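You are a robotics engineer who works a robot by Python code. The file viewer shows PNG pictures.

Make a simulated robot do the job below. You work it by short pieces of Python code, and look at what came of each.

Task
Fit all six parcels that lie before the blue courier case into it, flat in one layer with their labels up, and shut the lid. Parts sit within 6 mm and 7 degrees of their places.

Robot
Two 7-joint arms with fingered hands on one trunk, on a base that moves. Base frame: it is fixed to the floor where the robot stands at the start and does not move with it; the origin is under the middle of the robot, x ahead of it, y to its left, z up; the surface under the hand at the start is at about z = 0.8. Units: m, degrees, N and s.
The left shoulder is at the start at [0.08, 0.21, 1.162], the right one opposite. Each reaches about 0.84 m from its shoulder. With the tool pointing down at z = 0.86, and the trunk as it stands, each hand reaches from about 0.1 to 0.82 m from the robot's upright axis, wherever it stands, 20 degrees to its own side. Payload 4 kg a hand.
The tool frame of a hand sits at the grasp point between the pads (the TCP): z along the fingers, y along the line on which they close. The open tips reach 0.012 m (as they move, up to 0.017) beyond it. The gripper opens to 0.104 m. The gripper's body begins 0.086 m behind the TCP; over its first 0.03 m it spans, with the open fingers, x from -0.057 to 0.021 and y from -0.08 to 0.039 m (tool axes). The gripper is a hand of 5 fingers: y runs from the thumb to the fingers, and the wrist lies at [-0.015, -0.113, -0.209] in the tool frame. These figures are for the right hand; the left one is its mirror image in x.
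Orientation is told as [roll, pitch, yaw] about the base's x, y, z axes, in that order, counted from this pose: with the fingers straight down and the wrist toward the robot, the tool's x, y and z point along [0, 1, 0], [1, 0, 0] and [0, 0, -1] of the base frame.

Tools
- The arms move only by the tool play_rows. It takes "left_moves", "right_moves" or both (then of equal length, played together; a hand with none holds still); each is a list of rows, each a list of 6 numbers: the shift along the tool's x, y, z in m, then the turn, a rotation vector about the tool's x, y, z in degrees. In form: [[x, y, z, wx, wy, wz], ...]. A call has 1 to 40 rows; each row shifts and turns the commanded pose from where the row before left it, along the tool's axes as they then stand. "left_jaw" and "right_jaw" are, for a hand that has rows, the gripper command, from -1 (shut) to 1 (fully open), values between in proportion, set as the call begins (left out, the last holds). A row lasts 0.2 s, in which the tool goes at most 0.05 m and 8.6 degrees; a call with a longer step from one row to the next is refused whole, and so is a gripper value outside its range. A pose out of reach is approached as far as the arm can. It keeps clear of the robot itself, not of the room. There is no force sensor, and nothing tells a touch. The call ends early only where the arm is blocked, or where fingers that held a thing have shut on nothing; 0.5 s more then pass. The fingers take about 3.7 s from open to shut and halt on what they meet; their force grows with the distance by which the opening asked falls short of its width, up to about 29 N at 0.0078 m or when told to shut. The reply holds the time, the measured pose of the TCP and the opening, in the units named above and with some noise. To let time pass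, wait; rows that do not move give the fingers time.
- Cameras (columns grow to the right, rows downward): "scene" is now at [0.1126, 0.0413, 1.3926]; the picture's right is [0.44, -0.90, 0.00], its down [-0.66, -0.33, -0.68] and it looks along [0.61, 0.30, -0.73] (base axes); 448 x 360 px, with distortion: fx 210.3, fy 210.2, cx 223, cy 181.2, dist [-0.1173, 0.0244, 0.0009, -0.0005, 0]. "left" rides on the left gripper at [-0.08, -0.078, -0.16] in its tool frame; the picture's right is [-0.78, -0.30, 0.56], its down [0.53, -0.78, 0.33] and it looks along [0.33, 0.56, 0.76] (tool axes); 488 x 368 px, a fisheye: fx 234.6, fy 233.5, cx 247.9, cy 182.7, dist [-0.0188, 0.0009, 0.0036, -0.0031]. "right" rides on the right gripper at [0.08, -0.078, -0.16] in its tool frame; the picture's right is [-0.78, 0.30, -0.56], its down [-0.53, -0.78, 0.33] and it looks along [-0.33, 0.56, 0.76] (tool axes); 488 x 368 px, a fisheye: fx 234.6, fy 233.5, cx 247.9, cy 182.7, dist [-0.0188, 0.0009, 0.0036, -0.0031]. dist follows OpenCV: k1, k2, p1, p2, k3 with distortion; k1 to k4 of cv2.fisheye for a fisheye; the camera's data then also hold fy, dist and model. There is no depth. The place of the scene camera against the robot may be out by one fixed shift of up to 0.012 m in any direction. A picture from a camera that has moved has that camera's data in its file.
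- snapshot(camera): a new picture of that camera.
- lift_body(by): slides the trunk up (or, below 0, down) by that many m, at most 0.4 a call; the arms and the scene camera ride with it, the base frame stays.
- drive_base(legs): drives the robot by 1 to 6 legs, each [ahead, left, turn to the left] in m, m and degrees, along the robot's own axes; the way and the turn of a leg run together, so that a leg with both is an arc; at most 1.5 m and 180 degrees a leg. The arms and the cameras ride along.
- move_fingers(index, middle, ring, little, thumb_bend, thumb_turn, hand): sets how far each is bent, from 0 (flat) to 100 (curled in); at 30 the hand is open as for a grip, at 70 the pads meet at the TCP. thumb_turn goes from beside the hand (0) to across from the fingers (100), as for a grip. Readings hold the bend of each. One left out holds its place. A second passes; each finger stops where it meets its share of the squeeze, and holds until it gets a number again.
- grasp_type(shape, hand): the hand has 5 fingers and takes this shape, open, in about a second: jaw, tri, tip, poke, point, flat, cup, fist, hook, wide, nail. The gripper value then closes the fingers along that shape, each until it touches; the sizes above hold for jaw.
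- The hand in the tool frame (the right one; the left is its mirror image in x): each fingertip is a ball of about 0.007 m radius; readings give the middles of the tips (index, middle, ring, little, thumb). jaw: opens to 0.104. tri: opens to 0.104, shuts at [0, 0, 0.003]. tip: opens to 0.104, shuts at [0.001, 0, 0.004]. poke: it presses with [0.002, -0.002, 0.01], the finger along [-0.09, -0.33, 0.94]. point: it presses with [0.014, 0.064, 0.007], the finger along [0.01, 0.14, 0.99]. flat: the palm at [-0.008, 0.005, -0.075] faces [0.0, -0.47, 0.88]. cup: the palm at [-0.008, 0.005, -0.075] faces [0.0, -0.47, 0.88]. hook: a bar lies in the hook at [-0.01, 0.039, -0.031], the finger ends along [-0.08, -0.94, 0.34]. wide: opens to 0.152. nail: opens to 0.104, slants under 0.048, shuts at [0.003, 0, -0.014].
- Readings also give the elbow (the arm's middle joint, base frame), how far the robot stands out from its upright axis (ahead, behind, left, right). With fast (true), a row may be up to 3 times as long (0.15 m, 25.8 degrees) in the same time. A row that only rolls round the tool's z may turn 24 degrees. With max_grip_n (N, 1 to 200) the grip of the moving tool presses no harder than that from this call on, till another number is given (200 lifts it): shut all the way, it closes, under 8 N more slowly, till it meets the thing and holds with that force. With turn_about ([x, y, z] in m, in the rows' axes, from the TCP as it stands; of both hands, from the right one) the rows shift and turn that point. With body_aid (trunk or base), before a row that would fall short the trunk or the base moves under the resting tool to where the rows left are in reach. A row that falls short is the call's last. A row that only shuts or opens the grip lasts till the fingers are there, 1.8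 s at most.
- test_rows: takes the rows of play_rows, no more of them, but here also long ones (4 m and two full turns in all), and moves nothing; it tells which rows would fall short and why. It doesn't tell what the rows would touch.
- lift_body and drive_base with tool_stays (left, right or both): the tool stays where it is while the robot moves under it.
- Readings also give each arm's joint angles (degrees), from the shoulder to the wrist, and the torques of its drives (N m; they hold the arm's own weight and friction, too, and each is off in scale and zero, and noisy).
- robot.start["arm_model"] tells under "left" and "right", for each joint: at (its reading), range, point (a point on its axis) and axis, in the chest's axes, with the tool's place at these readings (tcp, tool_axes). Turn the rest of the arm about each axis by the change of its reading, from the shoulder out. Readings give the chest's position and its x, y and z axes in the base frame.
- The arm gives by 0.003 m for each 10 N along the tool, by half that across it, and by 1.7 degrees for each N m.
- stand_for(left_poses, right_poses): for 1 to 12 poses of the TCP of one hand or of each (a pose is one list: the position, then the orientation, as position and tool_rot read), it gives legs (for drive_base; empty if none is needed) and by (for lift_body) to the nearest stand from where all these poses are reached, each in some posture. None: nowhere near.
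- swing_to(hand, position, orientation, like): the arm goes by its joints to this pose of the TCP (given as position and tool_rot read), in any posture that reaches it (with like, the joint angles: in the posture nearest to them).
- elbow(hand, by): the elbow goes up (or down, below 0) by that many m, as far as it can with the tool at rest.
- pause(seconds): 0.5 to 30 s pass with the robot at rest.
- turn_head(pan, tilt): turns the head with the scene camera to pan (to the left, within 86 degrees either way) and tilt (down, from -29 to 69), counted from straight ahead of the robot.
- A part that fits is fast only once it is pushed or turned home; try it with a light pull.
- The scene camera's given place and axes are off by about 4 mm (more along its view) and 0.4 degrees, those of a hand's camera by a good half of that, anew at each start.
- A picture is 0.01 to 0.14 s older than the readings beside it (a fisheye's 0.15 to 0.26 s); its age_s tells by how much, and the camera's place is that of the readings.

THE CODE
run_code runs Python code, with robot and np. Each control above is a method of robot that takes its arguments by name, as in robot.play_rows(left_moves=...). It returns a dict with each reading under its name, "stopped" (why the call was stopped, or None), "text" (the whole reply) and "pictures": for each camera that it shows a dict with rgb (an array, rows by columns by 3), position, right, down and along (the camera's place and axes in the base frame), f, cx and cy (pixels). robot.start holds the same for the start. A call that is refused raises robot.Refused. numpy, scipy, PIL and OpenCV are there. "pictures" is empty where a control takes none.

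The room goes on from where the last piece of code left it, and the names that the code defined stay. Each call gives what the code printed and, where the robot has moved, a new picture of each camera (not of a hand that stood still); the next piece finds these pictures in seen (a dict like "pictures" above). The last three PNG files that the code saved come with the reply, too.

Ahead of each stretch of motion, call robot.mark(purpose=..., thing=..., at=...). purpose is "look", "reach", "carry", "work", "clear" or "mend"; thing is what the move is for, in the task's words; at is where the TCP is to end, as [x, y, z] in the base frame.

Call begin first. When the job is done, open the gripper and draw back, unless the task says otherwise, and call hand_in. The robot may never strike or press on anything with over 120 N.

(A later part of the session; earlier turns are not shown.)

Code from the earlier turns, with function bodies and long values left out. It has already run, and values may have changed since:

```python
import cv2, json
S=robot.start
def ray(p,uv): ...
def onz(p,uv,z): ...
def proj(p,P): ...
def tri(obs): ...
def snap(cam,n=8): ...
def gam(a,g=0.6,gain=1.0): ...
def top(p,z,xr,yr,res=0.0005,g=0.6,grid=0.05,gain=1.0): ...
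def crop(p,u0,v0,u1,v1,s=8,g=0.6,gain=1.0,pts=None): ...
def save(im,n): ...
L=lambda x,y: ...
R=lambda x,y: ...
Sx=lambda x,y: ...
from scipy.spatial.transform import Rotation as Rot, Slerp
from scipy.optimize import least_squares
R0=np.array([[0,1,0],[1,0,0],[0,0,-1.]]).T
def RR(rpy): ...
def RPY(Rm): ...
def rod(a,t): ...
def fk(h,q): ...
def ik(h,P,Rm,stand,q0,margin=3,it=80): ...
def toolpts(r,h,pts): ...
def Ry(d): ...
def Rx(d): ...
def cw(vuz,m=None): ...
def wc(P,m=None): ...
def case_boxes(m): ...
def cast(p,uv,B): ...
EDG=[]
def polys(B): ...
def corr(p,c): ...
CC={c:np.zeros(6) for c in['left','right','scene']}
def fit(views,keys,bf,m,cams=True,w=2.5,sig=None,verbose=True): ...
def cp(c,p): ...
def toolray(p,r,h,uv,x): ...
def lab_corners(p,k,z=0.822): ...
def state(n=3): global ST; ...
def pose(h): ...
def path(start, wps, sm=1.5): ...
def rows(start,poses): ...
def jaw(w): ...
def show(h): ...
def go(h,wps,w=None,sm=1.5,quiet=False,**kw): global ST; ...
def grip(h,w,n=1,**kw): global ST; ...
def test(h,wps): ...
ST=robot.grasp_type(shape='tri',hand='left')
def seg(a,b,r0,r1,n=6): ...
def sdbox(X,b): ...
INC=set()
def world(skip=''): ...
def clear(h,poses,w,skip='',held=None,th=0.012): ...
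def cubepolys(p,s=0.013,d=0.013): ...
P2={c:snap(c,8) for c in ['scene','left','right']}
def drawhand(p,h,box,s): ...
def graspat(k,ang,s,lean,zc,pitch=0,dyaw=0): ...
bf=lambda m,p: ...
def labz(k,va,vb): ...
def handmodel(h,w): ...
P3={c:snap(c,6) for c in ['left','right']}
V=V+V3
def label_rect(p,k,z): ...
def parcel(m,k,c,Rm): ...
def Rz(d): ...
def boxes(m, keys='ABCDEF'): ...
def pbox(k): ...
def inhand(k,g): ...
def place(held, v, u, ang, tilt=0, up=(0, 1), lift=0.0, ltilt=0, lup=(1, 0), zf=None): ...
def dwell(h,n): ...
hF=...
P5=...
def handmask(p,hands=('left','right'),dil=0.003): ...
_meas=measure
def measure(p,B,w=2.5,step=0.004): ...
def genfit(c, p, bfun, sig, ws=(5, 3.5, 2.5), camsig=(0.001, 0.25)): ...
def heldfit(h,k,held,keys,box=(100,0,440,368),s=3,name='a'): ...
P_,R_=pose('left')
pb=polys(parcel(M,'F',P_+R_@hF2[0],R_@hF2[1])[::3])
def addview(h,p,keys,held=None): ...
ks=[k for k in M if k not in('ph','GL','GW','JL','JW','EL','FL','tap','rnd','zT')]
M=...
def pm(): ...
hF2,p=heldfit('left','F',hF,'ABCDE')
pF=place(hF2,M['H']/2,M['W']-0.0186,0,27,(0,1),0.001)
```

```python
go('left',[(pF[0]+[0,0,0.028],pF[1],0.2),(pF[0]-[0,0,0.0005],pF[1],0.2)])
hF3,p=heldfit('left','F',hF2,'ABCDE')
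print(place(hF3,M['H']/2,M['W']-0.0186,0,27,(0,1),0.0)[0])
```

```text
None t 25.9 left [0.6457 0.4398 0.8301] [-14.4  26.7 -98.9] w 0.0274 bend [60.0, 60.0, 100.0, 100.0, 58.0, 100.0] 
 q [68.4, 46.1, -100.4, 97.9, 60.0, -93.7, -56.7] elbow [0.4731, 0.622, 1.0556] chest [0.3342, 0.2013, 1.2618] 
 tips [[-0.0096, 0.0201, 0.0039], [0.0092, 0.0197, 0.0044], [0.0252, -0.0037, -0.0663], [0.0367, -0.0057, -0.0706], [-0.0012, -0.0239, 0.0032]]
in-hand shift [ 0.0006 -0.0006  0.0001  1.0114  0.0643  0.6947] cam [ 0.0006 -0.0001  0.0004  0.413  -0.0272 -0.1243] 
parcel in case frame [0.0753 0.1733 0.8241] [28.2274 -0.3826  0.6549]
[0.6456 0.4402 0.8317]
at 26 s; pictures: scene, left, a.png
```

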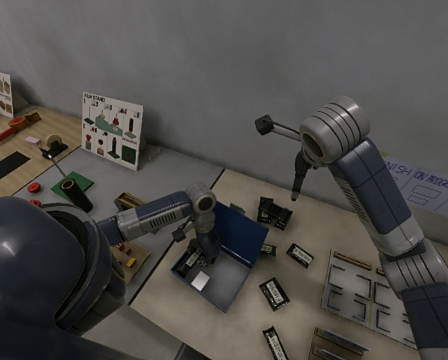

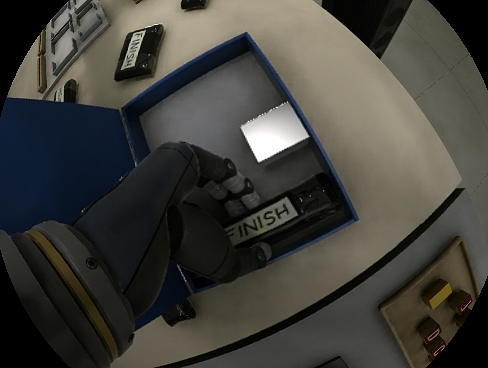

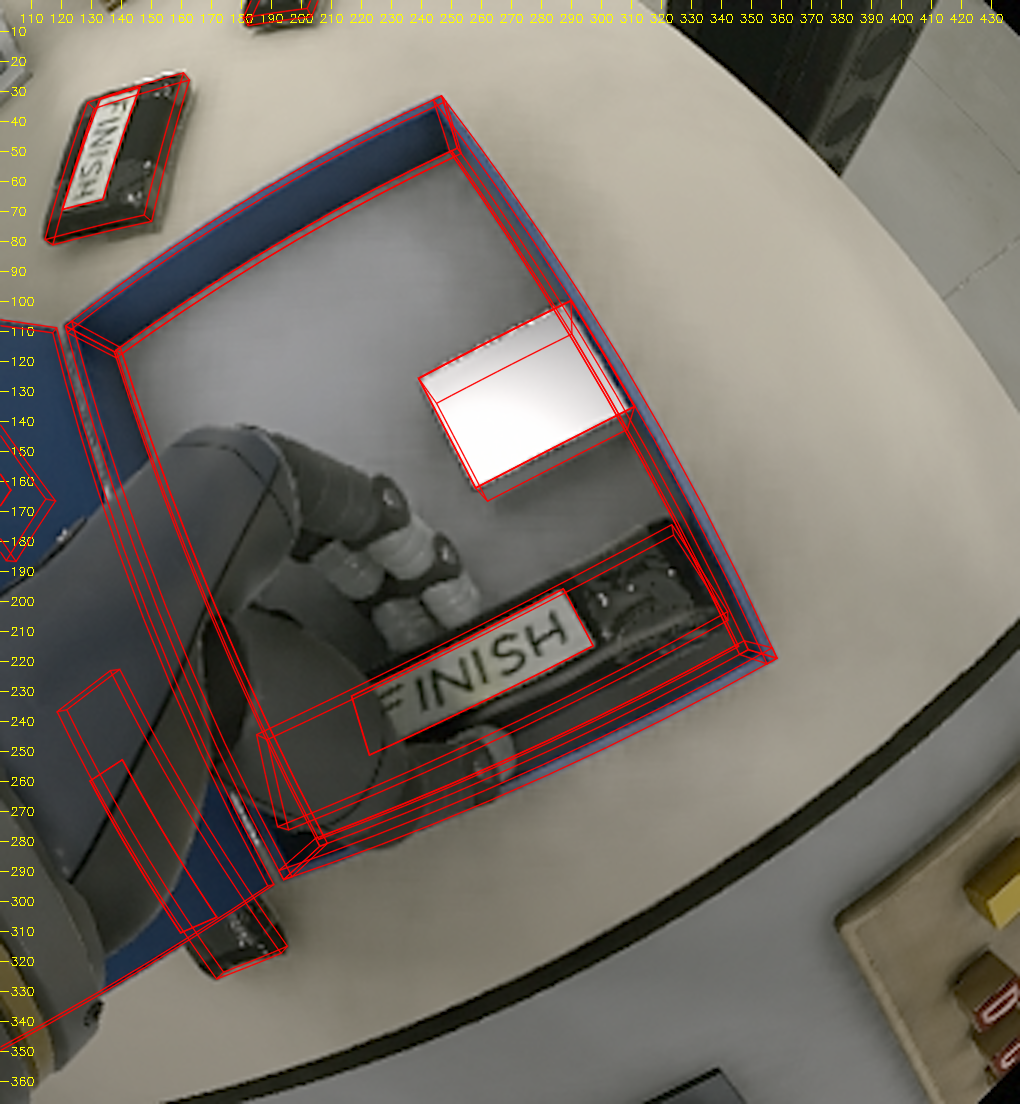

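```python
P_,R_=pose('left')
robot.mark(purpose="clear",thing="longest parcel",at=[float(x) for x in P_+[0,0.003,0.035]])
go('left',[dwell('left',3),(P_+[0,0.001,0.008],R_,0.1),(P_+[0,0.003,0.035],R_,0.4)],w=0.042)
def infit(h,keys,free,box=(100,0,440,368),s=3,name='a',ws=(7,5,3.5,2.5)):
    p=snap(h,6);p['mask']=handmask(p);names=[k+n for k in free for n in 'xya']
    def mm(x):
        m=dict(M)
        for n,d in zip(names,x): m[n]=M[n]+d
        return m
    x=genfit(h,p,lambda x:boxes(mm(x),keys),[.003,.003,3]*len(free),ws=ws);M.update(mm(x))
    for k in free:
        print(k,('v,u,ang',wc([M[k+'x'],M[k+'y'],0])[:2]*1000,round(M[k+'a']-M['th'],1)) if k.islower() else [round(M[k+n],4) for n in 'xya'])
    print('shift',x,'cam',p['own'])
    B=boxes(M,keys);save(crop(cp(h,p),*box,s=s,pts=polys(B[:8]+B[8::4]+B[11::4])),name);return p
def setin(k,v,u,a):
    c=cw([v,u,0]);q=k.lower();M[q+'x'],M[q+'y'],M[q+'a']=c[0],c[1],a+M['th'];INC.add(k)
setin('F',M['H']/2,M['W']-0.0186,0)
p=infit('left','ABCDEf','f')
```

```text
None t 29.5 left [0.6473 0.4424 0.8648] [-14.4  26.7 -98.9] w 0.042 bend [54.0, 54.0, 95.0, 96.0, 53.0, 100.0] 
 q [67.9, 48.5, -96.4, 102.1, 63.3, -98.4, -54.5] elbow [0.4761, 0.6282, 1.0633] chest [0.3342, 0.2013, 1.2619] 
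 tips [[-0.0088, 0.0277, 0.0037], [0.0087, 0.0283, 0.0049], [0.0257, -0.0066, -0.0557], [0.0365, -0.0086, -0.0621], [-0.0004, -0.0291, 0.0033]]
f ('v,u,ang', array([ 76.5593, 177.0442]), np.float64(-0.6))
shift [ 0.0008 -0.0043 -0.5548] cam [ 0.001  -0.0022  0.0002  0.0986  0.0192  0.007 ]
at 29 s; pictures: scene, left, a.png
```

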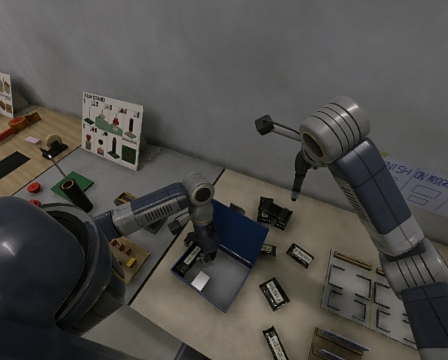

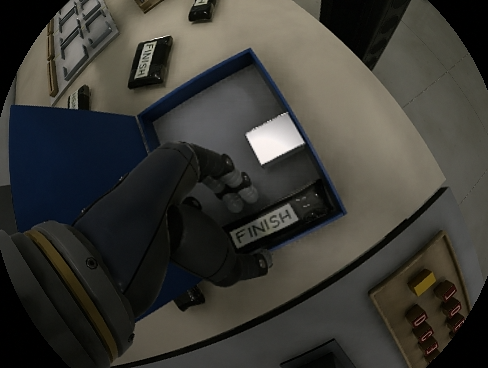

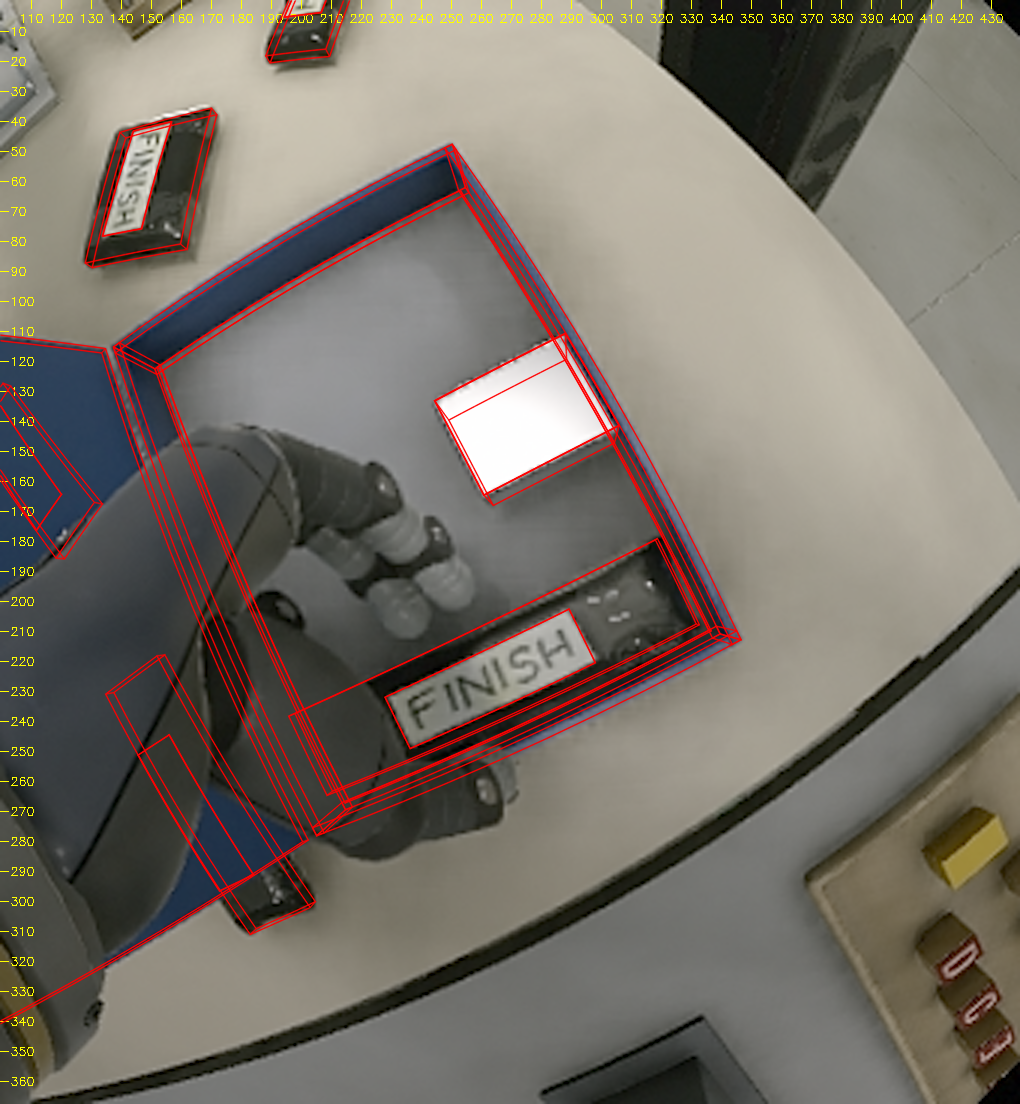

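```python
MOUNT={}
for h in('left','right'):
    q=S['pictures'][h];Rm=RR(S[h+'_tool_rot']);A=np.array([q['right'],q['down'],q['along']]).T
    MOUNT[h]=((q['position']-S[h+'_position'])@Rm,Rm.T@A)
print(MOUNT['left'][0],MOUNT['right'][0])
def adopt(h,p,wt=0.7):
    q=corr(p,p['own']);A=np.array([q['right'],q['down'],q['along']]).T;Rm=Rot.from_matrix(A@MOUNT[h][1].T).as_matrix();P=q['position']-Rm@MOUNT[h][0]
    print('seen pose',P,RPY(Rm),'read',ST[h+'_position'],ST[h+'_tool_rot'])
    ST[h+'_position']=list(wt*P+(1-wt)*np.array(ST[h+'_position']))
adopt('left',p)
addview('left',p,'ABCDE');V.pop()
P_,R_=pose('left');ft=R_@[0,0.028,0.0043]
print('finger now',wc(P_+ft))
a=cw([0.076,0.150,0.8225])-ft;b=cw([0.076,0.1595,0.8225])-ft
wp=[(a+[0,0,.02],R_,0.4),(a,R_,0.3),(b,R_,0.08)]
print(clear('left',path(pose('left'),wp),0.042,'',th=0.008))
robot.mark(purpose="work",thing="longest parcel, nudged to the left wall",at=[float(x) for x in b])
go('left',wp)
setin('F',0.0765,0.1815,0)
p=infit('left','ABCDEf','f');adopt('left',p)
```

```text
[-0.0807 -0.0787 -0.16  ] [ 0.0816 -0.0788 -0.1623]
seen pose [0.6447 0.4412 0.8642] [-14.3201  26.6305 -98.9336] read [0.6473, 0.4424, 0.8648] [-14.4, 26.7, -98.9]
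finger now [0.08   0.147  0.8481]
{'tips-lwall': 6.5, 'tips-floor': 6.7, 'tips-F': -6.3, 'fingers-F': 4.7}
None t 31.0 left [0.643  0.455  0.8385] [-14.4  26.6 -98.9] w 0.042 bend [54.0, 54.0, 95.0, 96.0, 53.0, 100.0] 
 q [71.2, 47.2, -100.0, 99.2, 61.0, -95.0, -58.6] elbow [0.4634, 0.6268, 1.0618] chest [0.334, 0.2013, 1.2618] 
 tips [[-0.0088, 0.0277, 0.0037], [0.0087, 0.0283, 0.0049], [0.0257, -0.0066, -0.0557], [0.0365, -0.0086, -0.0621], [-0.0004, -0.0291, 0.0033]]
f ('v,u,ang', array([ 76.6723, 181.3609]), np.float64(-1.4))
shift [ 0.0002 -0.0002 -1.389 ] cam [-0.0001 -0.0026  0.0013  0.1206  0.075  -0.133 ]
seen pose [0.6421 0.4518 0.8375] [-14.3564  26.631  -98.91  ] read [0.643, 0.455, 0.8385] [-14.4, 26.6, -98.9]
at 31 s; pictures: scene, left, a.png
```

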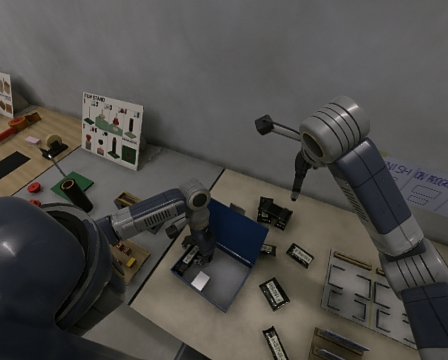

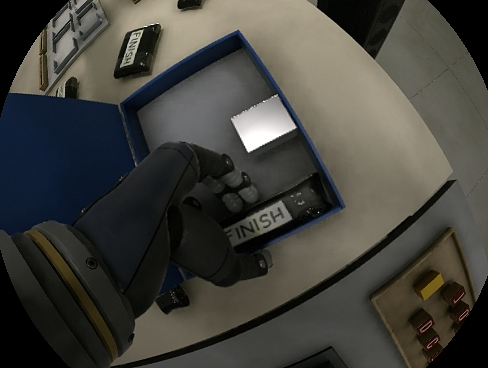

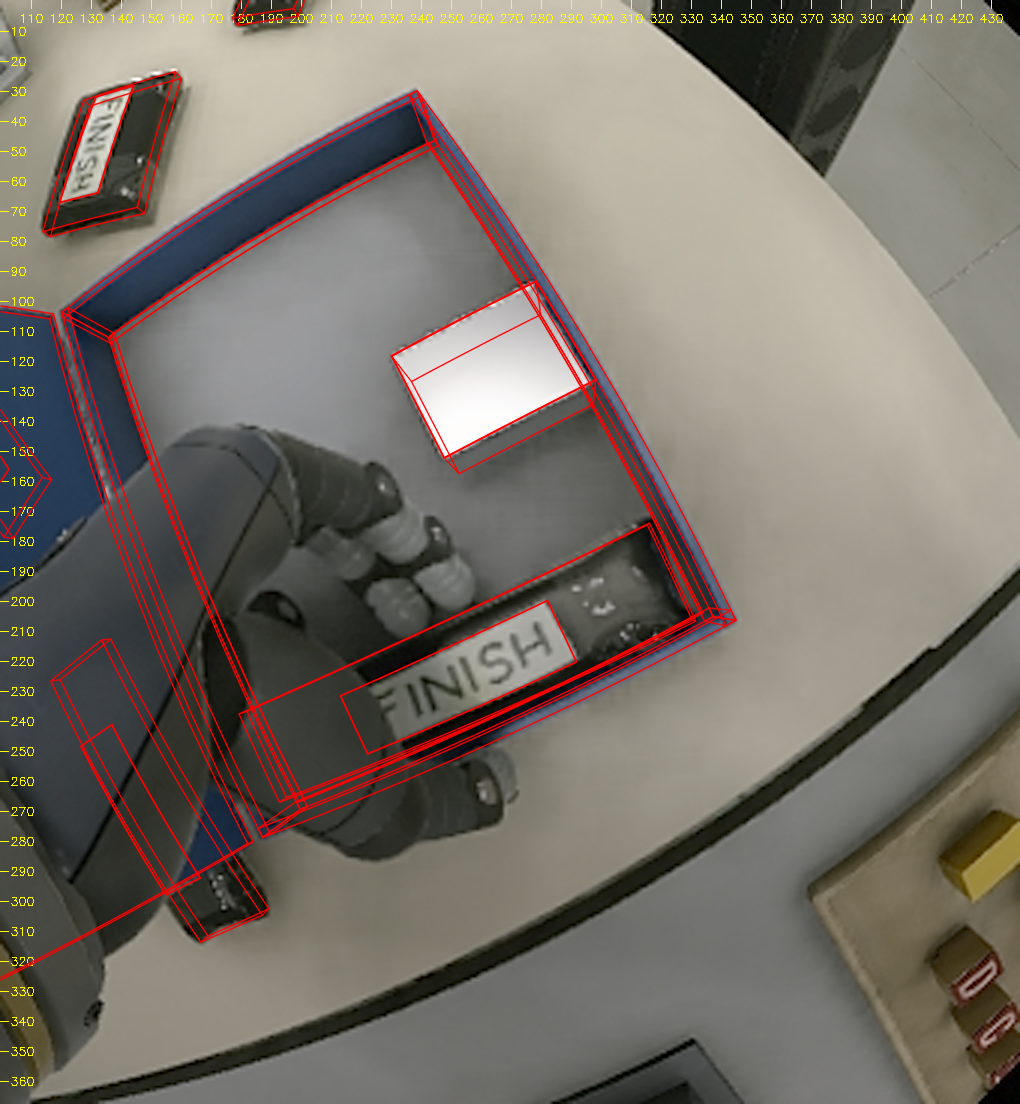

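```python
def casefit(c,keys,p=None):
    if p is None: p=snap(c,6);p['mask']=handmask(p)
    def mm(x):
        m=dict(M);m['x0']+=x[0];m['y0']+=x[1];m['th']+=x[2];m['la']+=x[3];return m
    q=dict(p);x=genfit(c,q,lambda x:boxes(mm(x),keys),[.004,.004,2,2],ws=(3,2.5,2));print(c,'case shift',x,q['own']);return p,x
pr,_=casefit('right','BCD');casefit('right','BCD',P3['right']);casefit('left','ABE');ps,_=casefit('scene','ABCD');casefit('scene','ABCD',P2['scene'])
d=np.abs(pr['rgb']*P3['right']['rgb'].mean()/pr['rgb'].mean()-P3['right']['rgb'])
q=dict(pr);q['rgb']=d*4
save(np.hstack([crop(q,0,200,180,368,s=4),crop(pr,0,200,180,368,s=4)]),'a')
```

```text
right case shift [-0.0003  0.0002 -0.0281  0.0286] [-0.0003 -0.0002  0.0004  0.0845  0.0003 -0.0745]
right case shift [-0.0004 -0.     -0.0008  0.0355] [ 0.0001 -0.0004  0.0001  0.1137 -0.0108 -0.0465]
left case shift [ 0.0003  0.0008 -0.1635  0.0495] [ 0.0002 -0.0014  0.0023  0.2568 -0.1007  0.0093]
scene case shift [ 0.      0.0005 -0.1349 -0.1614] [ 0.0001 -0.0001 -0.0003 -0.015  -0.0052  0.0294]
scene case shift [ 0.0001  0.0004 -0.0614 -0.2342] [-0.0001 -0.      0.     -0.0152  0.0073  0.0166]
at 31 s; pictures: a.png
```

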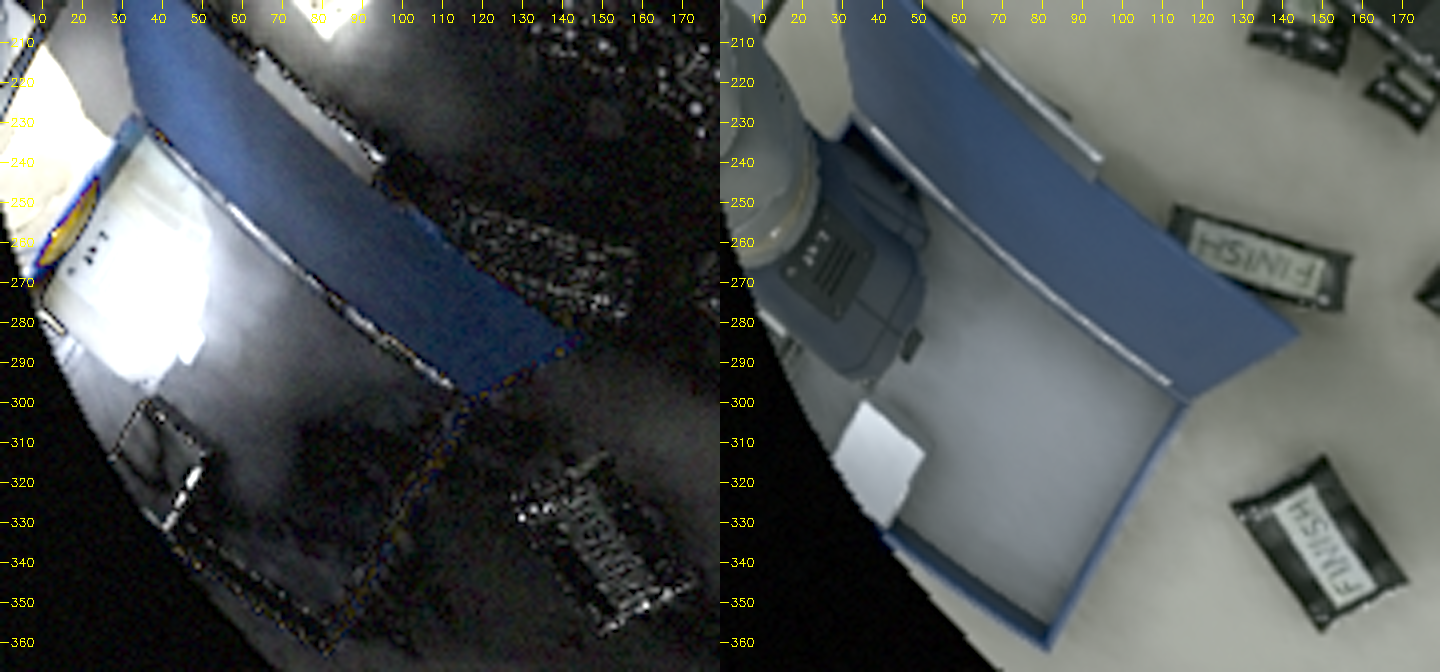

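```python
for s in(0.034,0.04):
  for lean in(14,20,26):
    for dy in (0,-6):
        g=graspat('E',M['Ea']-90,s,lean,0.8155,0,dy);g=(g[0]+[0.002,0,0],g[1])
        print(s,lean,dy,clear('left',[g],0.044,'E',th=0.014))
gE=graspat('E',M['Ea']-90,0.04,18,0.8155);hE=inhand('E',gE)
vE=M['H']-0.0186;uE=0.100
for t in(22,28,32):
    for lt in(0,3):
        pE=place(hE,vE,uE,90,t,(1,0),0.0005,lt,(0,1));print(t,lt,pE[0],RPY(pE[1]),clear('left',[pE],0.03,'E',hE,th=0.008),clear('left',[pE],0.040,'E',th=0.005))
```

```text
0.034 14 0 {'tips-far': 13.9, 'tips-lwall': 13.9, 'tips-table': 5.8, 'thumb-far': 4.6, 'thumb-lwall': 4.6, 'thumb-lid': 0.5, 'thumb-F': 13.4, 'palm-lid': 12.7}
0.034 14 -6 {'tips-table': 5.8, 'thumb-far': 7.7, 'thumb-lwall': 7.7, 'thumb-lid': 4.5}
0.034 20 0 {'tips-far': 14.0, 'tips-lwall': 14.0, 'tips-table': 5.0, 'thumb-far': 5.8, 'thumb-lwall': 5.8, 'thumb-lid': 2.6}
0.034 20 -6 {'tips-table': 5.0, 'thumb-far': 9.3, 'thumb-lwall': 9.3, 'thumb-lid': 6.6}
0.034 26 0 {'tips-far': 14.0, 'tips-lwall': 14.0, 'tips-table': 4.1, 'thumb-far': 7.2, 'thumb-lwall': 7.2, 'thumb-lid': 4.6}
0.034 26 -6 {'tips-table': 4.1, 'thumb-far': 11.0, 'thumb-lwall': 11.0, 'thumb-lid': 8.7}
0.04 14 0 {'tips-table': 5.8, 'thumb-far': 8.5, 'thumb-lwall': 8.5, 'thumb-lid': 6.0}
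0.04 14 -6 {'tips-table': 5.8, 'thumb-far': 12.2, 'thumb-lwall': 12.2, 'thumb-lid': 10.0}
0.04 20 0 {'tips-table': 5.0, 'thumb-far': 10.2, 'thumb-lwall': 10.2, 'thumb-lid': 8.1}
0.04 20 -6 {'tips-table': 5.0, 'thumb-lid': 12.2}
0.04 26 0 {'tips-table': 4.1, 'thumb-far': 11.9, 'thumb-lwall': 11.9, 'thumb-lid': 10.1}
0.04 26 -6 {'tips-table': 4.1}
22 0 [0.6832 0.4073 0.8312] [-18.     -22.      -7.5544] {'tips-far': -3.0, 'tips-floor': 6.0, 'tips-lid': 3.6, 'fingers-lid': 5.0, 'thumb-F': 7.9, 'curled-lwall': 7.0, 'curled-F': 2.9, 'held-far': 4.4, 'held-floor': 0.5, 'held-table': 7.3, 'held-F': 4.6} {'tips-far': -6.8, 'tips-floor': 4.1, 'tips-lid': -1.4, 'fingers-lid': 2.3, 'curled-F': 2.9}
22 3 [0.683  0.4059 0.8364] [-14.7649 -21.9683  -8.7658] {'tips-far': -1.4, 'tips-lid': 2.8, 'fingers-lid': 6.8, 'held-far': 4.4, 'held-floor': 0.5, 'held-table': 7.3, 'held-F': 5.4} {'tips-far': -1.2, 'tips-lid': -1.1, 'fingers-lid': 4.2}
28 0 [0.6806 0.4076 0.8319] [-18.     -28.      -7.5544] {'tips-far': 0.0, 'tips-floor': 4.7, 'tips-lid': 5.6, 'thumb-F': 6.0, 'curled-lwall': 6.5, 'curled-F': 2.5, 'held-far': 5.9, 'held-floor': 0.5, 'held-table': 7.3, 'held-F': 4.7} {'tips-far': -2.5, 'tips-floor': 2.4, 'tips-lid': 1.3, 'curled-F': 2.5}
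28 3 [0.6805 0.4062 0.8371] [-14.6032 -27.9583  -9.1484] {'tips-far': 2.8, 'tips-lid': 6.4, 'held-far': 5.9, 'held-floor': 0.5, 'held-table': 7.3, 'held-F': 5.5} {'tips-far': 2.7, 'tips-lid': 2.9}
32 0 [0.6789 0.4078 0.8323] [-18.     -32.      -7.5544] {'tips-far': 2.6, 'tips-floor': 3.9, 'tips-lid': 7.7, 'thumb-F': 4.5, 'curled-lwall': 6.1, 'curled-F': 2.0, 'held-far': 7.0, 'held-floor': 0.5, 'held-table': 7.3, 'held-F': 4.7} {'tips-far': 0.6, 'tips-floor': 1.2, 'tips-lid': 4.0, 'thumb-F': 4.1, 'curled-F': 2.0}
32 3 [0.6787 0.4064 0.8375] [-14.4637 -31.9509  -9.4275] {'tips-far': 5.6, 'held-far': 7.0, 'held-floor': 0.5, 'held-table': 7.3, 'held-F': 5.5} {}
at 31 s; pictures: none, as the robot has not moved
```

```python
P_,R_=pose('left')
gE=graspat('E',M['Ea']-90,0.039,18,0.8158,0,-3);gE=(gE[0]+[0.0015,0,0],gE[1])
wp=[(P_+[0,-0.003,0.012],R_,0.3),(P_+[0,0.0,0.04],R_,0.6),([0.70,0.545,0.885],Rz(-50)@Ry(10)@Rx(-18)@R0,1),(gE[0]+[0,0.06,0.04],gE[1],1),(gE[0]+[0,0.045,0.006],gE[1],0.5)]
c=clear('left',path(pose('left'),wp),0.045,'',th=0.015);print(c)
test('left',wp+[gE])
robot.mark(purpose="reach",thing="parcel under the lid's overhang",at=[float(x) for x in gE[0]])
go('left',wp,w=0.046)
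p=infit('left','BCDEf','Ef',box=(150,60,488,368),ws=(5,3.5,2.5));adopt('left',p)
```

```text
{'tips-lwall': 10.9, 'tips-floor': 9.4, 'tips-table': 11.5, 'tips-E': 13.1, 'tips-F': 2.0, 'fingers-F': 12.8, 'curled-lid': 13.4, 'palm-lid': 6.3}
every row is in reach
left fingertips at the last pose, as now bent (base frame): [[0.8, 0.463, 0.82], [0.801, 0.48, 0.814], [0.768, 0.516, 0.867], [0.768, 0.529, 0.869], [0.744, 0.476, 0.818]]
None t 34.9 left [0.7731 0.5189 0.8273] [-17.9   0.   -3.9] w 0.0449 bend [52.0, 52.0, 95.0, 96.0, 53.0, 100.0] 
 q [97.2, 24.0, -79.8, 89.3, 53.2, -64.6, -20.9] elbow [0.3738, 0.5256, 0.9853] chest [0.3339, 0.2014, 1.2618] 
 tips [[-0.0091, 0.0295, 0.0044], [0.0097, 0.03, 0.0035], [0.0257, -0.0066, -0.0557], [0.0365, -0.0086, -0.0621], [0.0004, -0.0318, 0.0023]]
E [np.float64(0.7685), np.float64(0.4319), np.float64(88.0553)]
f ('v,u,ang', array([ 77.4185, 182.2634]), np.float64(0.0))
shift [-0.0004  0.0003 -0.8145  0.0009  0.0008  1.4361] cam [-0.0018 -0.0007 -0.0014 -0.0463 -0.0474 -0.2088]
seen pose [0.772  0.5212 0.8274] [-17.8983   0.0396  -3.8349] read [0.7731, 0.5189, 0.8273] [-17.9, 0.0, -3.9]
at 35 s; pictures: scene, left, a.png
```

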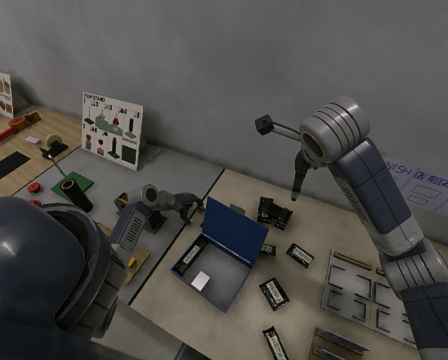

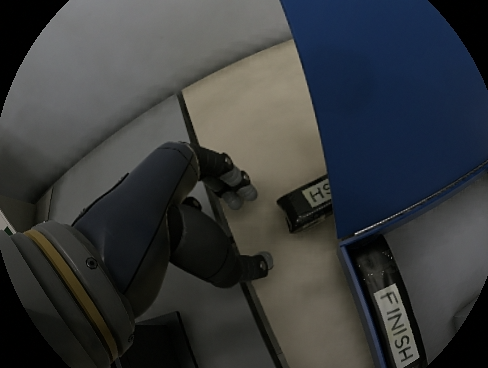

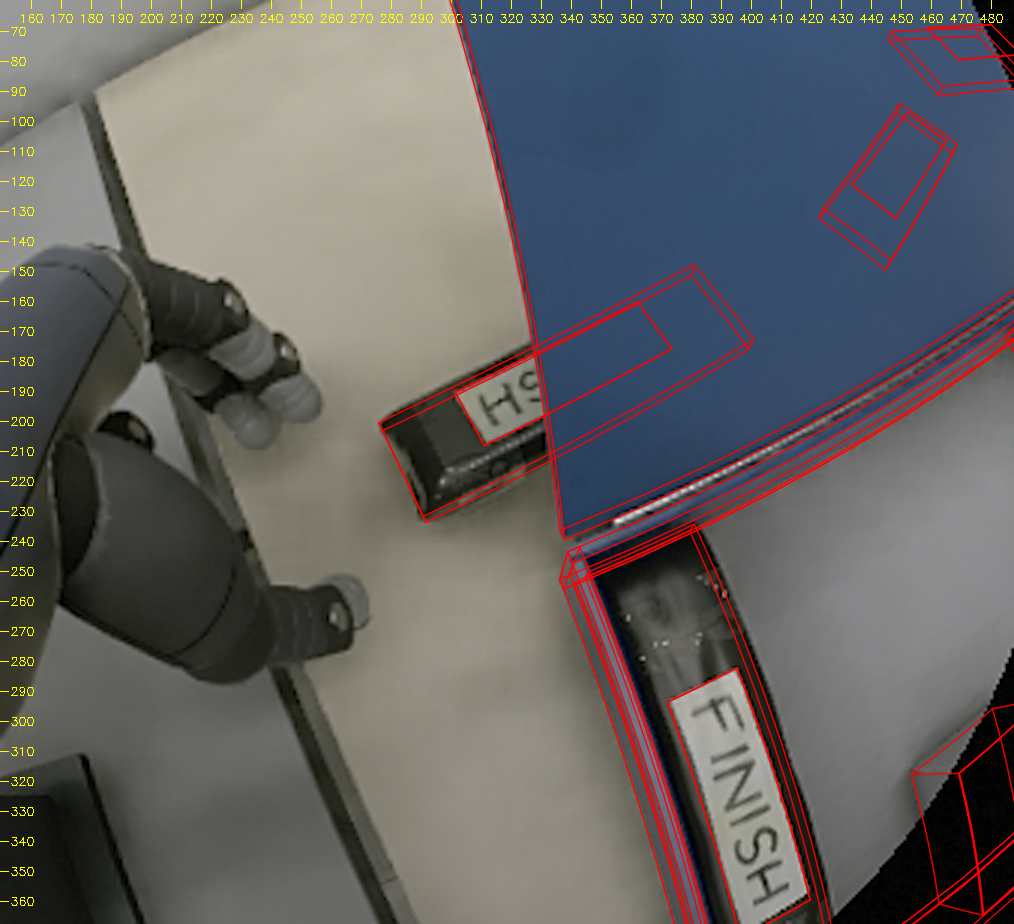

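```python
M['Ea']=88.6
gE=graspat('E',M['Ea']-90,0.0385,18,0.8155,0,-2.5);gE=(gE[0]+[0.0015,0,0],gE[1])
wp=[(gE[0]+[0,0.02,0.001],gE[1],0.35),(gE[0],gE[1],0.25)]
print(clear('left',path(pose('left'),wp),0.045,'',th=0.012))
go('left',wp);print(gE[0]);pa=pose('left')
grip('left',0.0,1,max_grip_n=22)
gm=((pa[0]+pose('left')[0])/2,gE[1]);hE=inhand('E',gm);print(hE[0])
pE=place(hE,vE,uE,90,27,(1,0),0.0005,2,(0,1))
wp=[(gm[0]+[0,0.004,0.01],gE[1],0.25),(gm[0]+[0.003,0.05,0.03],gE[1],0.7),(gm[0]+[-0.005,0.125,0.06],gE[1],0.9),([0.675,0.595,0.885],Rz(-7)@Ry(-6)@Rx(-16)@R0,0.9),(pE[0]+[-0.02,0.04,0.045],pE[1],0.9),(pE[0]+[-0.004,0,0.036],pE[1],0.5)]
print(clear('left',path(pose('left'),wp),0.031,'E',hE,th=0.02));test('left',wp+[pE])
```

```text
{'tips-table': 5.2, 'tips-E': 3.9, 'fingers-E': 11.8, 'thumb-far': 9.8, 'thumb-lwall': 9.8, 'thumb-lid': 7.8, 'curled-E': 8.7}
None t 36.5 left [0.7707 0.4701 0.8181] [-17.9   0.   -3.9] w 0.0449 bend [52.0, 52.0, 95.0, 96.0, 53.0, 100.0] 
 q [103.1, 16.5, -87.9, 93.6, 44.5, -63.8, -17.9] elbow [0.3703, 0.4855, 0.974] chest [0.3338, 0.2013, 1.262] 
 tips [[-0.0091, 0.0295, 0.0044], [0.0097, 0.03, 0.0035], [0.0257, -0.0066, -0.0557], [0.0365, -0.0086, -0.0621], [0.0004, -0.0318, 0.0023]]
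[0.771  0.4715 0.819 ]
None t 38.2 left [0.7707 0.4699 0.8182] [-17.9   0.   -3.9] w 0.0246 bend [60.0, 61.0, 99.0, 100.0, 58.0, 100.0] 
 q [103.0, 16.5, -87.9, 93.6, 44.6, -63.8, -17.9] elbow [0.3703, 0.4855, 0.974] chest [0.3338, 0.2011, 1.262] 
 tips [[-0.0095, 0.0196, 0.0032], [0.0088, 0.0189, 0.0039], [0.0257, -0.0072, -0.0605], [0.0358, -0.0062, -0.067], [0.0009, -0.0237, 0.0024]]
[-0.0345  0.0004  0.0175]
{'tips-lid': 18.1, 'tips-table': 8.0, 'tips-press': 14.3, 'fingers-press': 6.1, 'thumb-far': 13.0, 'thumb-lwall': 13.0, 'thumb-lid': 9.2, 'thumb-press': 5.1, 'thumb-F': 19.8, 'curled-press': -8.6, 'held-lid': 14.8, 'held-table': 3.5, 'held-press': 3.5, 'held-F': 15.8}
every row is in reach
left fingertips at the last pose, as now bent (base frame): [[0.698, 0.391, 0.843], [0.703, 0.408, 0.839], [0.661, 0.449, 0.88], [0.662, 0.461, 0.883], [0.663, 0.409, 0.822]]
at 38 s; pictures: scene, left
```

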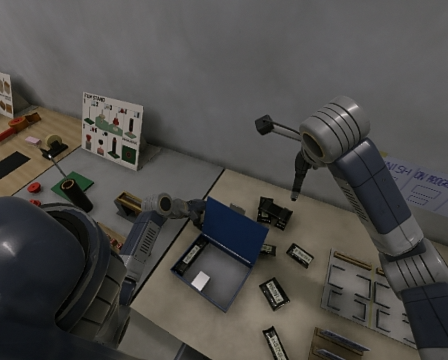

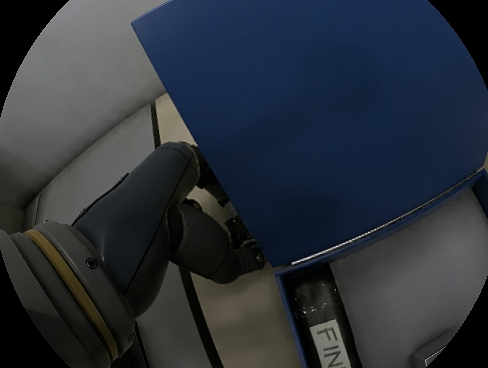

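```python
wp=[(gm[0]+[0,0.004,0.01],gE[1],0.25),(gm[0]+[0.005,0.05,0.035],gE[1],0.7),(gm[0]+[0.005,0.12,0.085],gE[1],0.9),([0.69,0.59,0.915],Rz(-6)@Ry(-6)@Rx(-15)@R0,0.9),(pE[0]+[-0.02,0.04,0.05],pE[1],0.9),(pE[0]+[-0.004,0,0.036],pE[1],0.5)]
c=clear('left',path(pose('left'),wp),0.031,'E',hE,th=0.02);print(c)
if min(v for k,v in c.items() if 'table' not in k)>6:
    robot.mark(purpose="carry",thing="parcel for the hinge wall",at=[float(x) for x in pE[0]])
    go('left',wp)
    hE2,p=heldfit('left','E',hE,'BCDf',box=(150,40,488,368))
```

```text
{'tips-lid': 18.1, 'tips-table': 8.1, 'thumb-far': 13.1, 'thumb-lwall': 13.1, 'thumb-lid': 9.2, 'thumb-F': 19.8, 'held-lid': 15.9, 'held-table': 3.6, 'held-press': 8.6, 'held-F': 16.2}
None t 42.2 left [0.6772 0.4048 0.8709] [-14.8 -26.7 -11.3] w 0.0238 bend [60.0, 61.0, 100.0, 100.0, 58.0, 100.0] 
 q [86.8, -33.6, -20.6, 113.3, 53.9, -88.5, -84.0] elbow [0.3952, 0.2306, 1.023] chest [0.3327, 0.201, 1.2623] 
 tips [[-0.0095, 0.0196, 0.0032], [0.0088, 0.0189, 0.0039], [0.025, -0.005, -0.0654], [0.0366, -0.0052, -0.0711], [0.0009, -0.0237, 0.0024]]
in-hand shift [-0.0012  0.0013 -0.0006 -4.5271 -0.5418 -2.0498] cam [-0.0004 -0.0018 -0.     -0.0482 -0.1631 -0.0536] 
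parcel in case frame [0.1185 0.0987 0.8627] [-31.2871  -3.2007  88.3974]
at 42 s; pictures: scene, left, a.png
```

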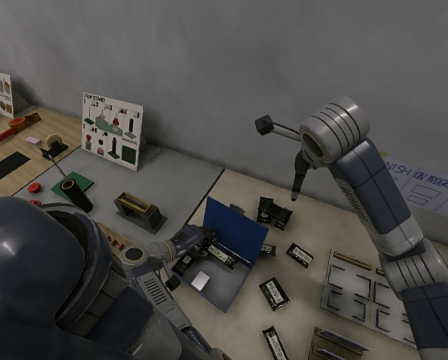

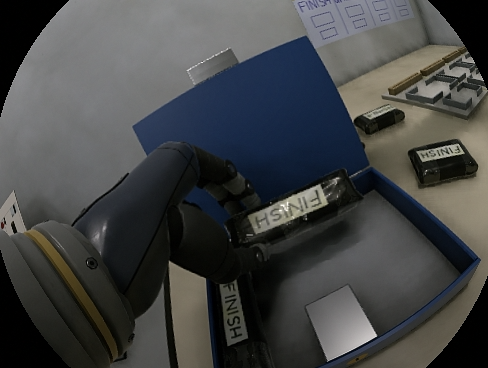

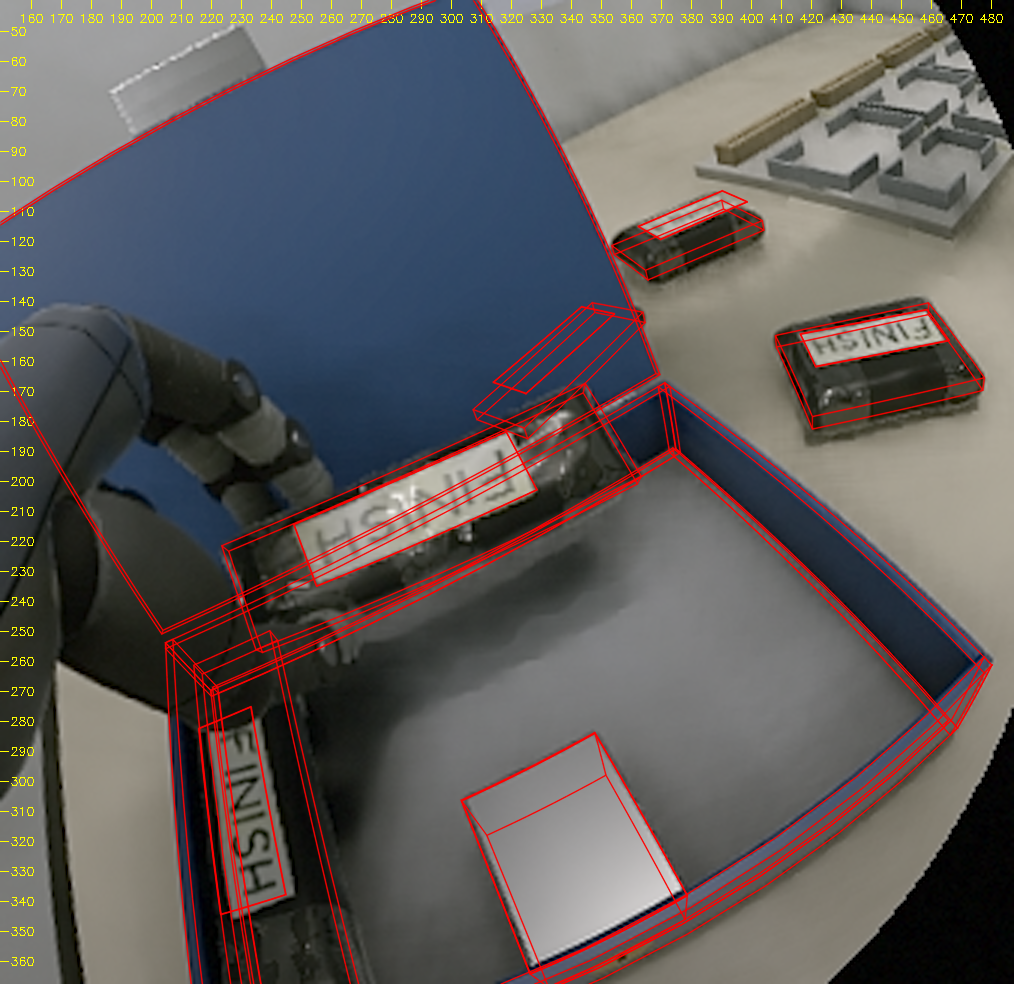

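```python
def others(h,k,held,keys,cams,name='b'):
    P_,R_=pose(h);ims=[]
    for c in cams:
        q=snap(c,6);q['mask']=handmask(q);c0=P_+R_@held[0];Rp=R_@held[1]
        f=lambda x:(c0+Rp@x[:3],Rp@Rot.from_rotvec(np.radians(x[3:])).as_matrix())
        x=genfit(c,q,lambda x:boxes(M,keys)+parcel(M,k,*f(x)),[.002,.002,.0005,1,.5,2],ws=(2.5,2));print(c,'sees shift',x)
        uv=proj(cp(c,q),cw([.075,.1,.83]))[0].astype(int);u0=int(np.clip(uv[0]-65,0,300));v0=int(np.clip(uv[1]-65,0,230))
        ims.append(crop(cp(c,q),u0,v0,u0+130,v0+130,s=6,pts=polys(parcel(M,k,c0,Rp)[::3])))
    save(np.hstack(ims),name)
others('left','E',hE2,'ABCDf',['right','scene'])
for dv in(0,0.002):
  for lt in(1.5,2.5):
    pE=place(hE2,vE+dv,uE,90,30,(1,0),0.0,lt,(0,1));print(pE[0],RPY(pE[1]),clear('left',[pE],0.028,'E',hE2,th=0.008),clear('left',[pE],0.038,'E',th=0.005))
```

```text
right sees shift [-0.0001 -0.0003  0.      0.0993  0.0416 -0.8483]
scene sees shift [ 0.0006  0.0003  0.      0.2506 -0.0408  0.8935]
[0.6813 0.4052 0.8343] [-16.7349 -25.4645  -8.7938] {'tips-far': -0.0, 'tips-lid': 5.2, 'curled-F': 6.0, 'held-far': 6.4, 'held-floor': -0.0, 'held-table': 6.8, 'held-F': 7.3} {'tips-far': -1.9, 'tips-lid': 1.0}
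[0.6813 0.4047 0.836 ] [-15.6278 -25.4387  -9.2696] {'tips-far': 0.8, 'tips-lid': 5.4, 'held-far': 6.4, 'held-floor': 0.0, 'held-table': 6.8, 'held-F': 7.4} {'tips-far': -0.2, 'tips-lid': 1.6}
[0.6833 0.4049 0.8343] [-16.7349 -25.4645  -8.7938] {'tips-far': -1.8, 'tips-lid': 3.2, 'fingers-lid': 7.6, 'curled-F': 6.0, 'held-far': 4.4, 'held-floor': -0.0, 'held-table': 6.8, 'held-F': 7.3} {'tips-far': -2.4, 'tips-lid': -0.9}
[0.6833 0.4045 0.836 ] [-15.6278 -25.4387  -9.2696] {'tips-far': -0.8, 'tips-lid': 3.4, 'held-far': 4.4, 'held-floor': 0.0, 'held-table': 6.8, 'held-F': 7.4} {'tips-far': -0.5, 'tips-lid': -0.3}
at 42 s; pictures: b.png
```

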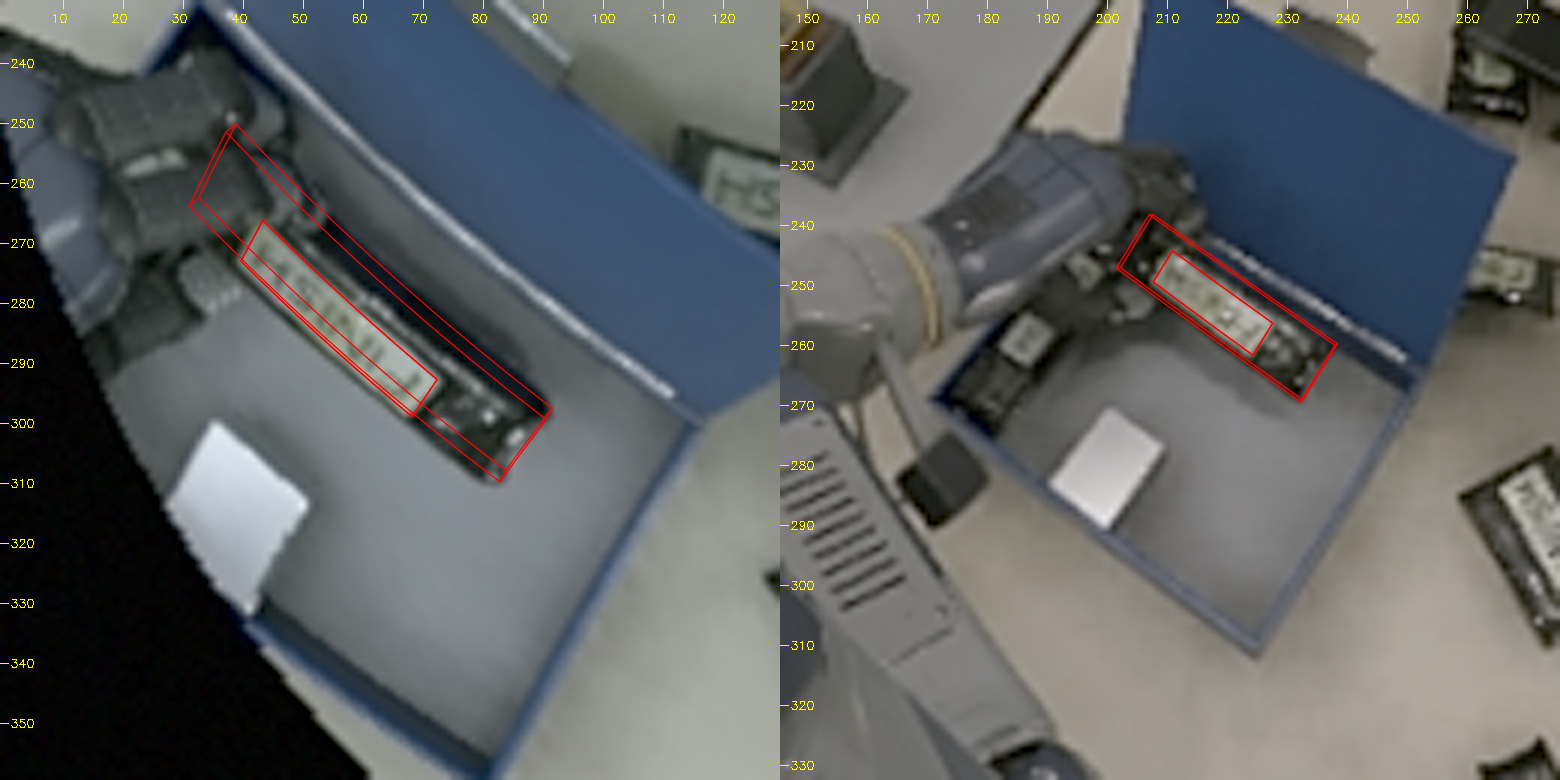

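```python
pE=place(hE2,vE+0.0005,0.1005,90,31.5,(1,0),-0.0003,2.5,(0,1));print(pE[0],RPY(pE[1]))
st=go('left',[(pE[0]+[-0.001,0,0.02],pE[1],0.25),(pE[0],pE[1],0.18)])
hE3,p=heldfit('left','E',hE2,'BCDf',box=(150,40,488,368),name='b')
d=place(hE3,vE+0.0005,0.1005,90,31.5,(1,0),-0.0003,2.5,(0,1))[0]-pose('left')[0];print('left over',d)
if not st and np.linalg.norm(d)<0.003:
    P_,R_=pose('left')
    robot.mark(purpose="clear",thing="parcel at the hinge wall",at=[float(x) for x in P_+[0,0,0.025]])
    go('left',[dwell('left',3),(P_+[0.001,0,0.008],R_,0.12),(P_+[0.0,0,0.025],R_,0.35)],w=0.039)
    setin('E',vE-0.002,0.1005,90)
    p=infit('left','BCDef','e',box=(150,40,488,368));adopt('left',p)
    infit('right','BCDef','e',box=(0,200,160,368),s=6,name='c',ws=(3,2.5,2));
```

```text
[0.6812 0.4052 0.8358] [-15.5765 -26.9366  -9.3576]
None t 43.6 left [0.6821 0.4052 0.8368] [-15.3 -26.9  -9.5] w 0.0234 bend [60.0, 61.0, 100.0, 100.0, 58.0, 100.0] 
 q [86.7, -33.1, -19.8, 106.2, 55.3, -84.0, -88.8] elbow [0.3929, 0.2329, 1.0193] chest [0.3328, 0.2011, 1.2623] 
 tips [[-0.0095, 0.0196, 0.0032], [0.0088, 0.0189, 0.0039], [0.0251, -0.0044, -0.0654], [0.0366, -0.0052, -0.0711], [0.0005, -0.0242, 0.0031]]
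in-hand shift [-0.0001  0.0002 -0.0001 -1.0615 -0.183   0.112 ] cam [-0.0004 -0.0009 -0.0015 -0.1319 -0.0838 -0.2047] 
parcel in case frame [0.1243 0.0996 0.8287] [-32.5423  -2.8434  90.1737]
left over [-0.0005  0.0001 -0.0008]
None t 46.1 left [0.6827 0.4063 0.8619] [-15.3 -26.8  -9.6] w 0.0389 bend [55.0, 55.0, 95.0, 96.0, 55.0, 100.0] 
 q [87.3, -33.9, -20.8, 111.3, 54.2, -86.3, -85.1] elbow [0.3958, 0.2298, 1.0257] chest [0.3328, 0.2009, 1.2622] 
 tips [[-0.0088, 0.0266, 0.0052], [0.0088, 0.0262, 0.0039], [0.0248, -0.0073, -0.0547], [0.0363, -0.0077, -0.0625], [-0.0001, -0.0276, 0.003]]
e ('v,u,ang', array([126.4375, 101.1104]), np.float64(88.8))
shift [-0.0033  0.001  -1.2027] cam [ 0.001   0.0016  0.0017 -0.1787 -0.158  -0.1247]
seen pose [0.6816 0.4063 0.8575] [-15.179  -26.7434  -9.3372] read [0.6827, 0.4063, 0.8619] [-15.3, -26.8, -9.6]
e ('v,u,ang', array([129.3525, 100.4269]), np.float64(92.1))
shift [ 0.0028 -0.0011  3.3277] cam [-0.0006  0.0005  0.0008 -0.0285 -0.0174 -0.0689]
at 46 s; pictures: scene, left, b.png, a.png, c.png
```

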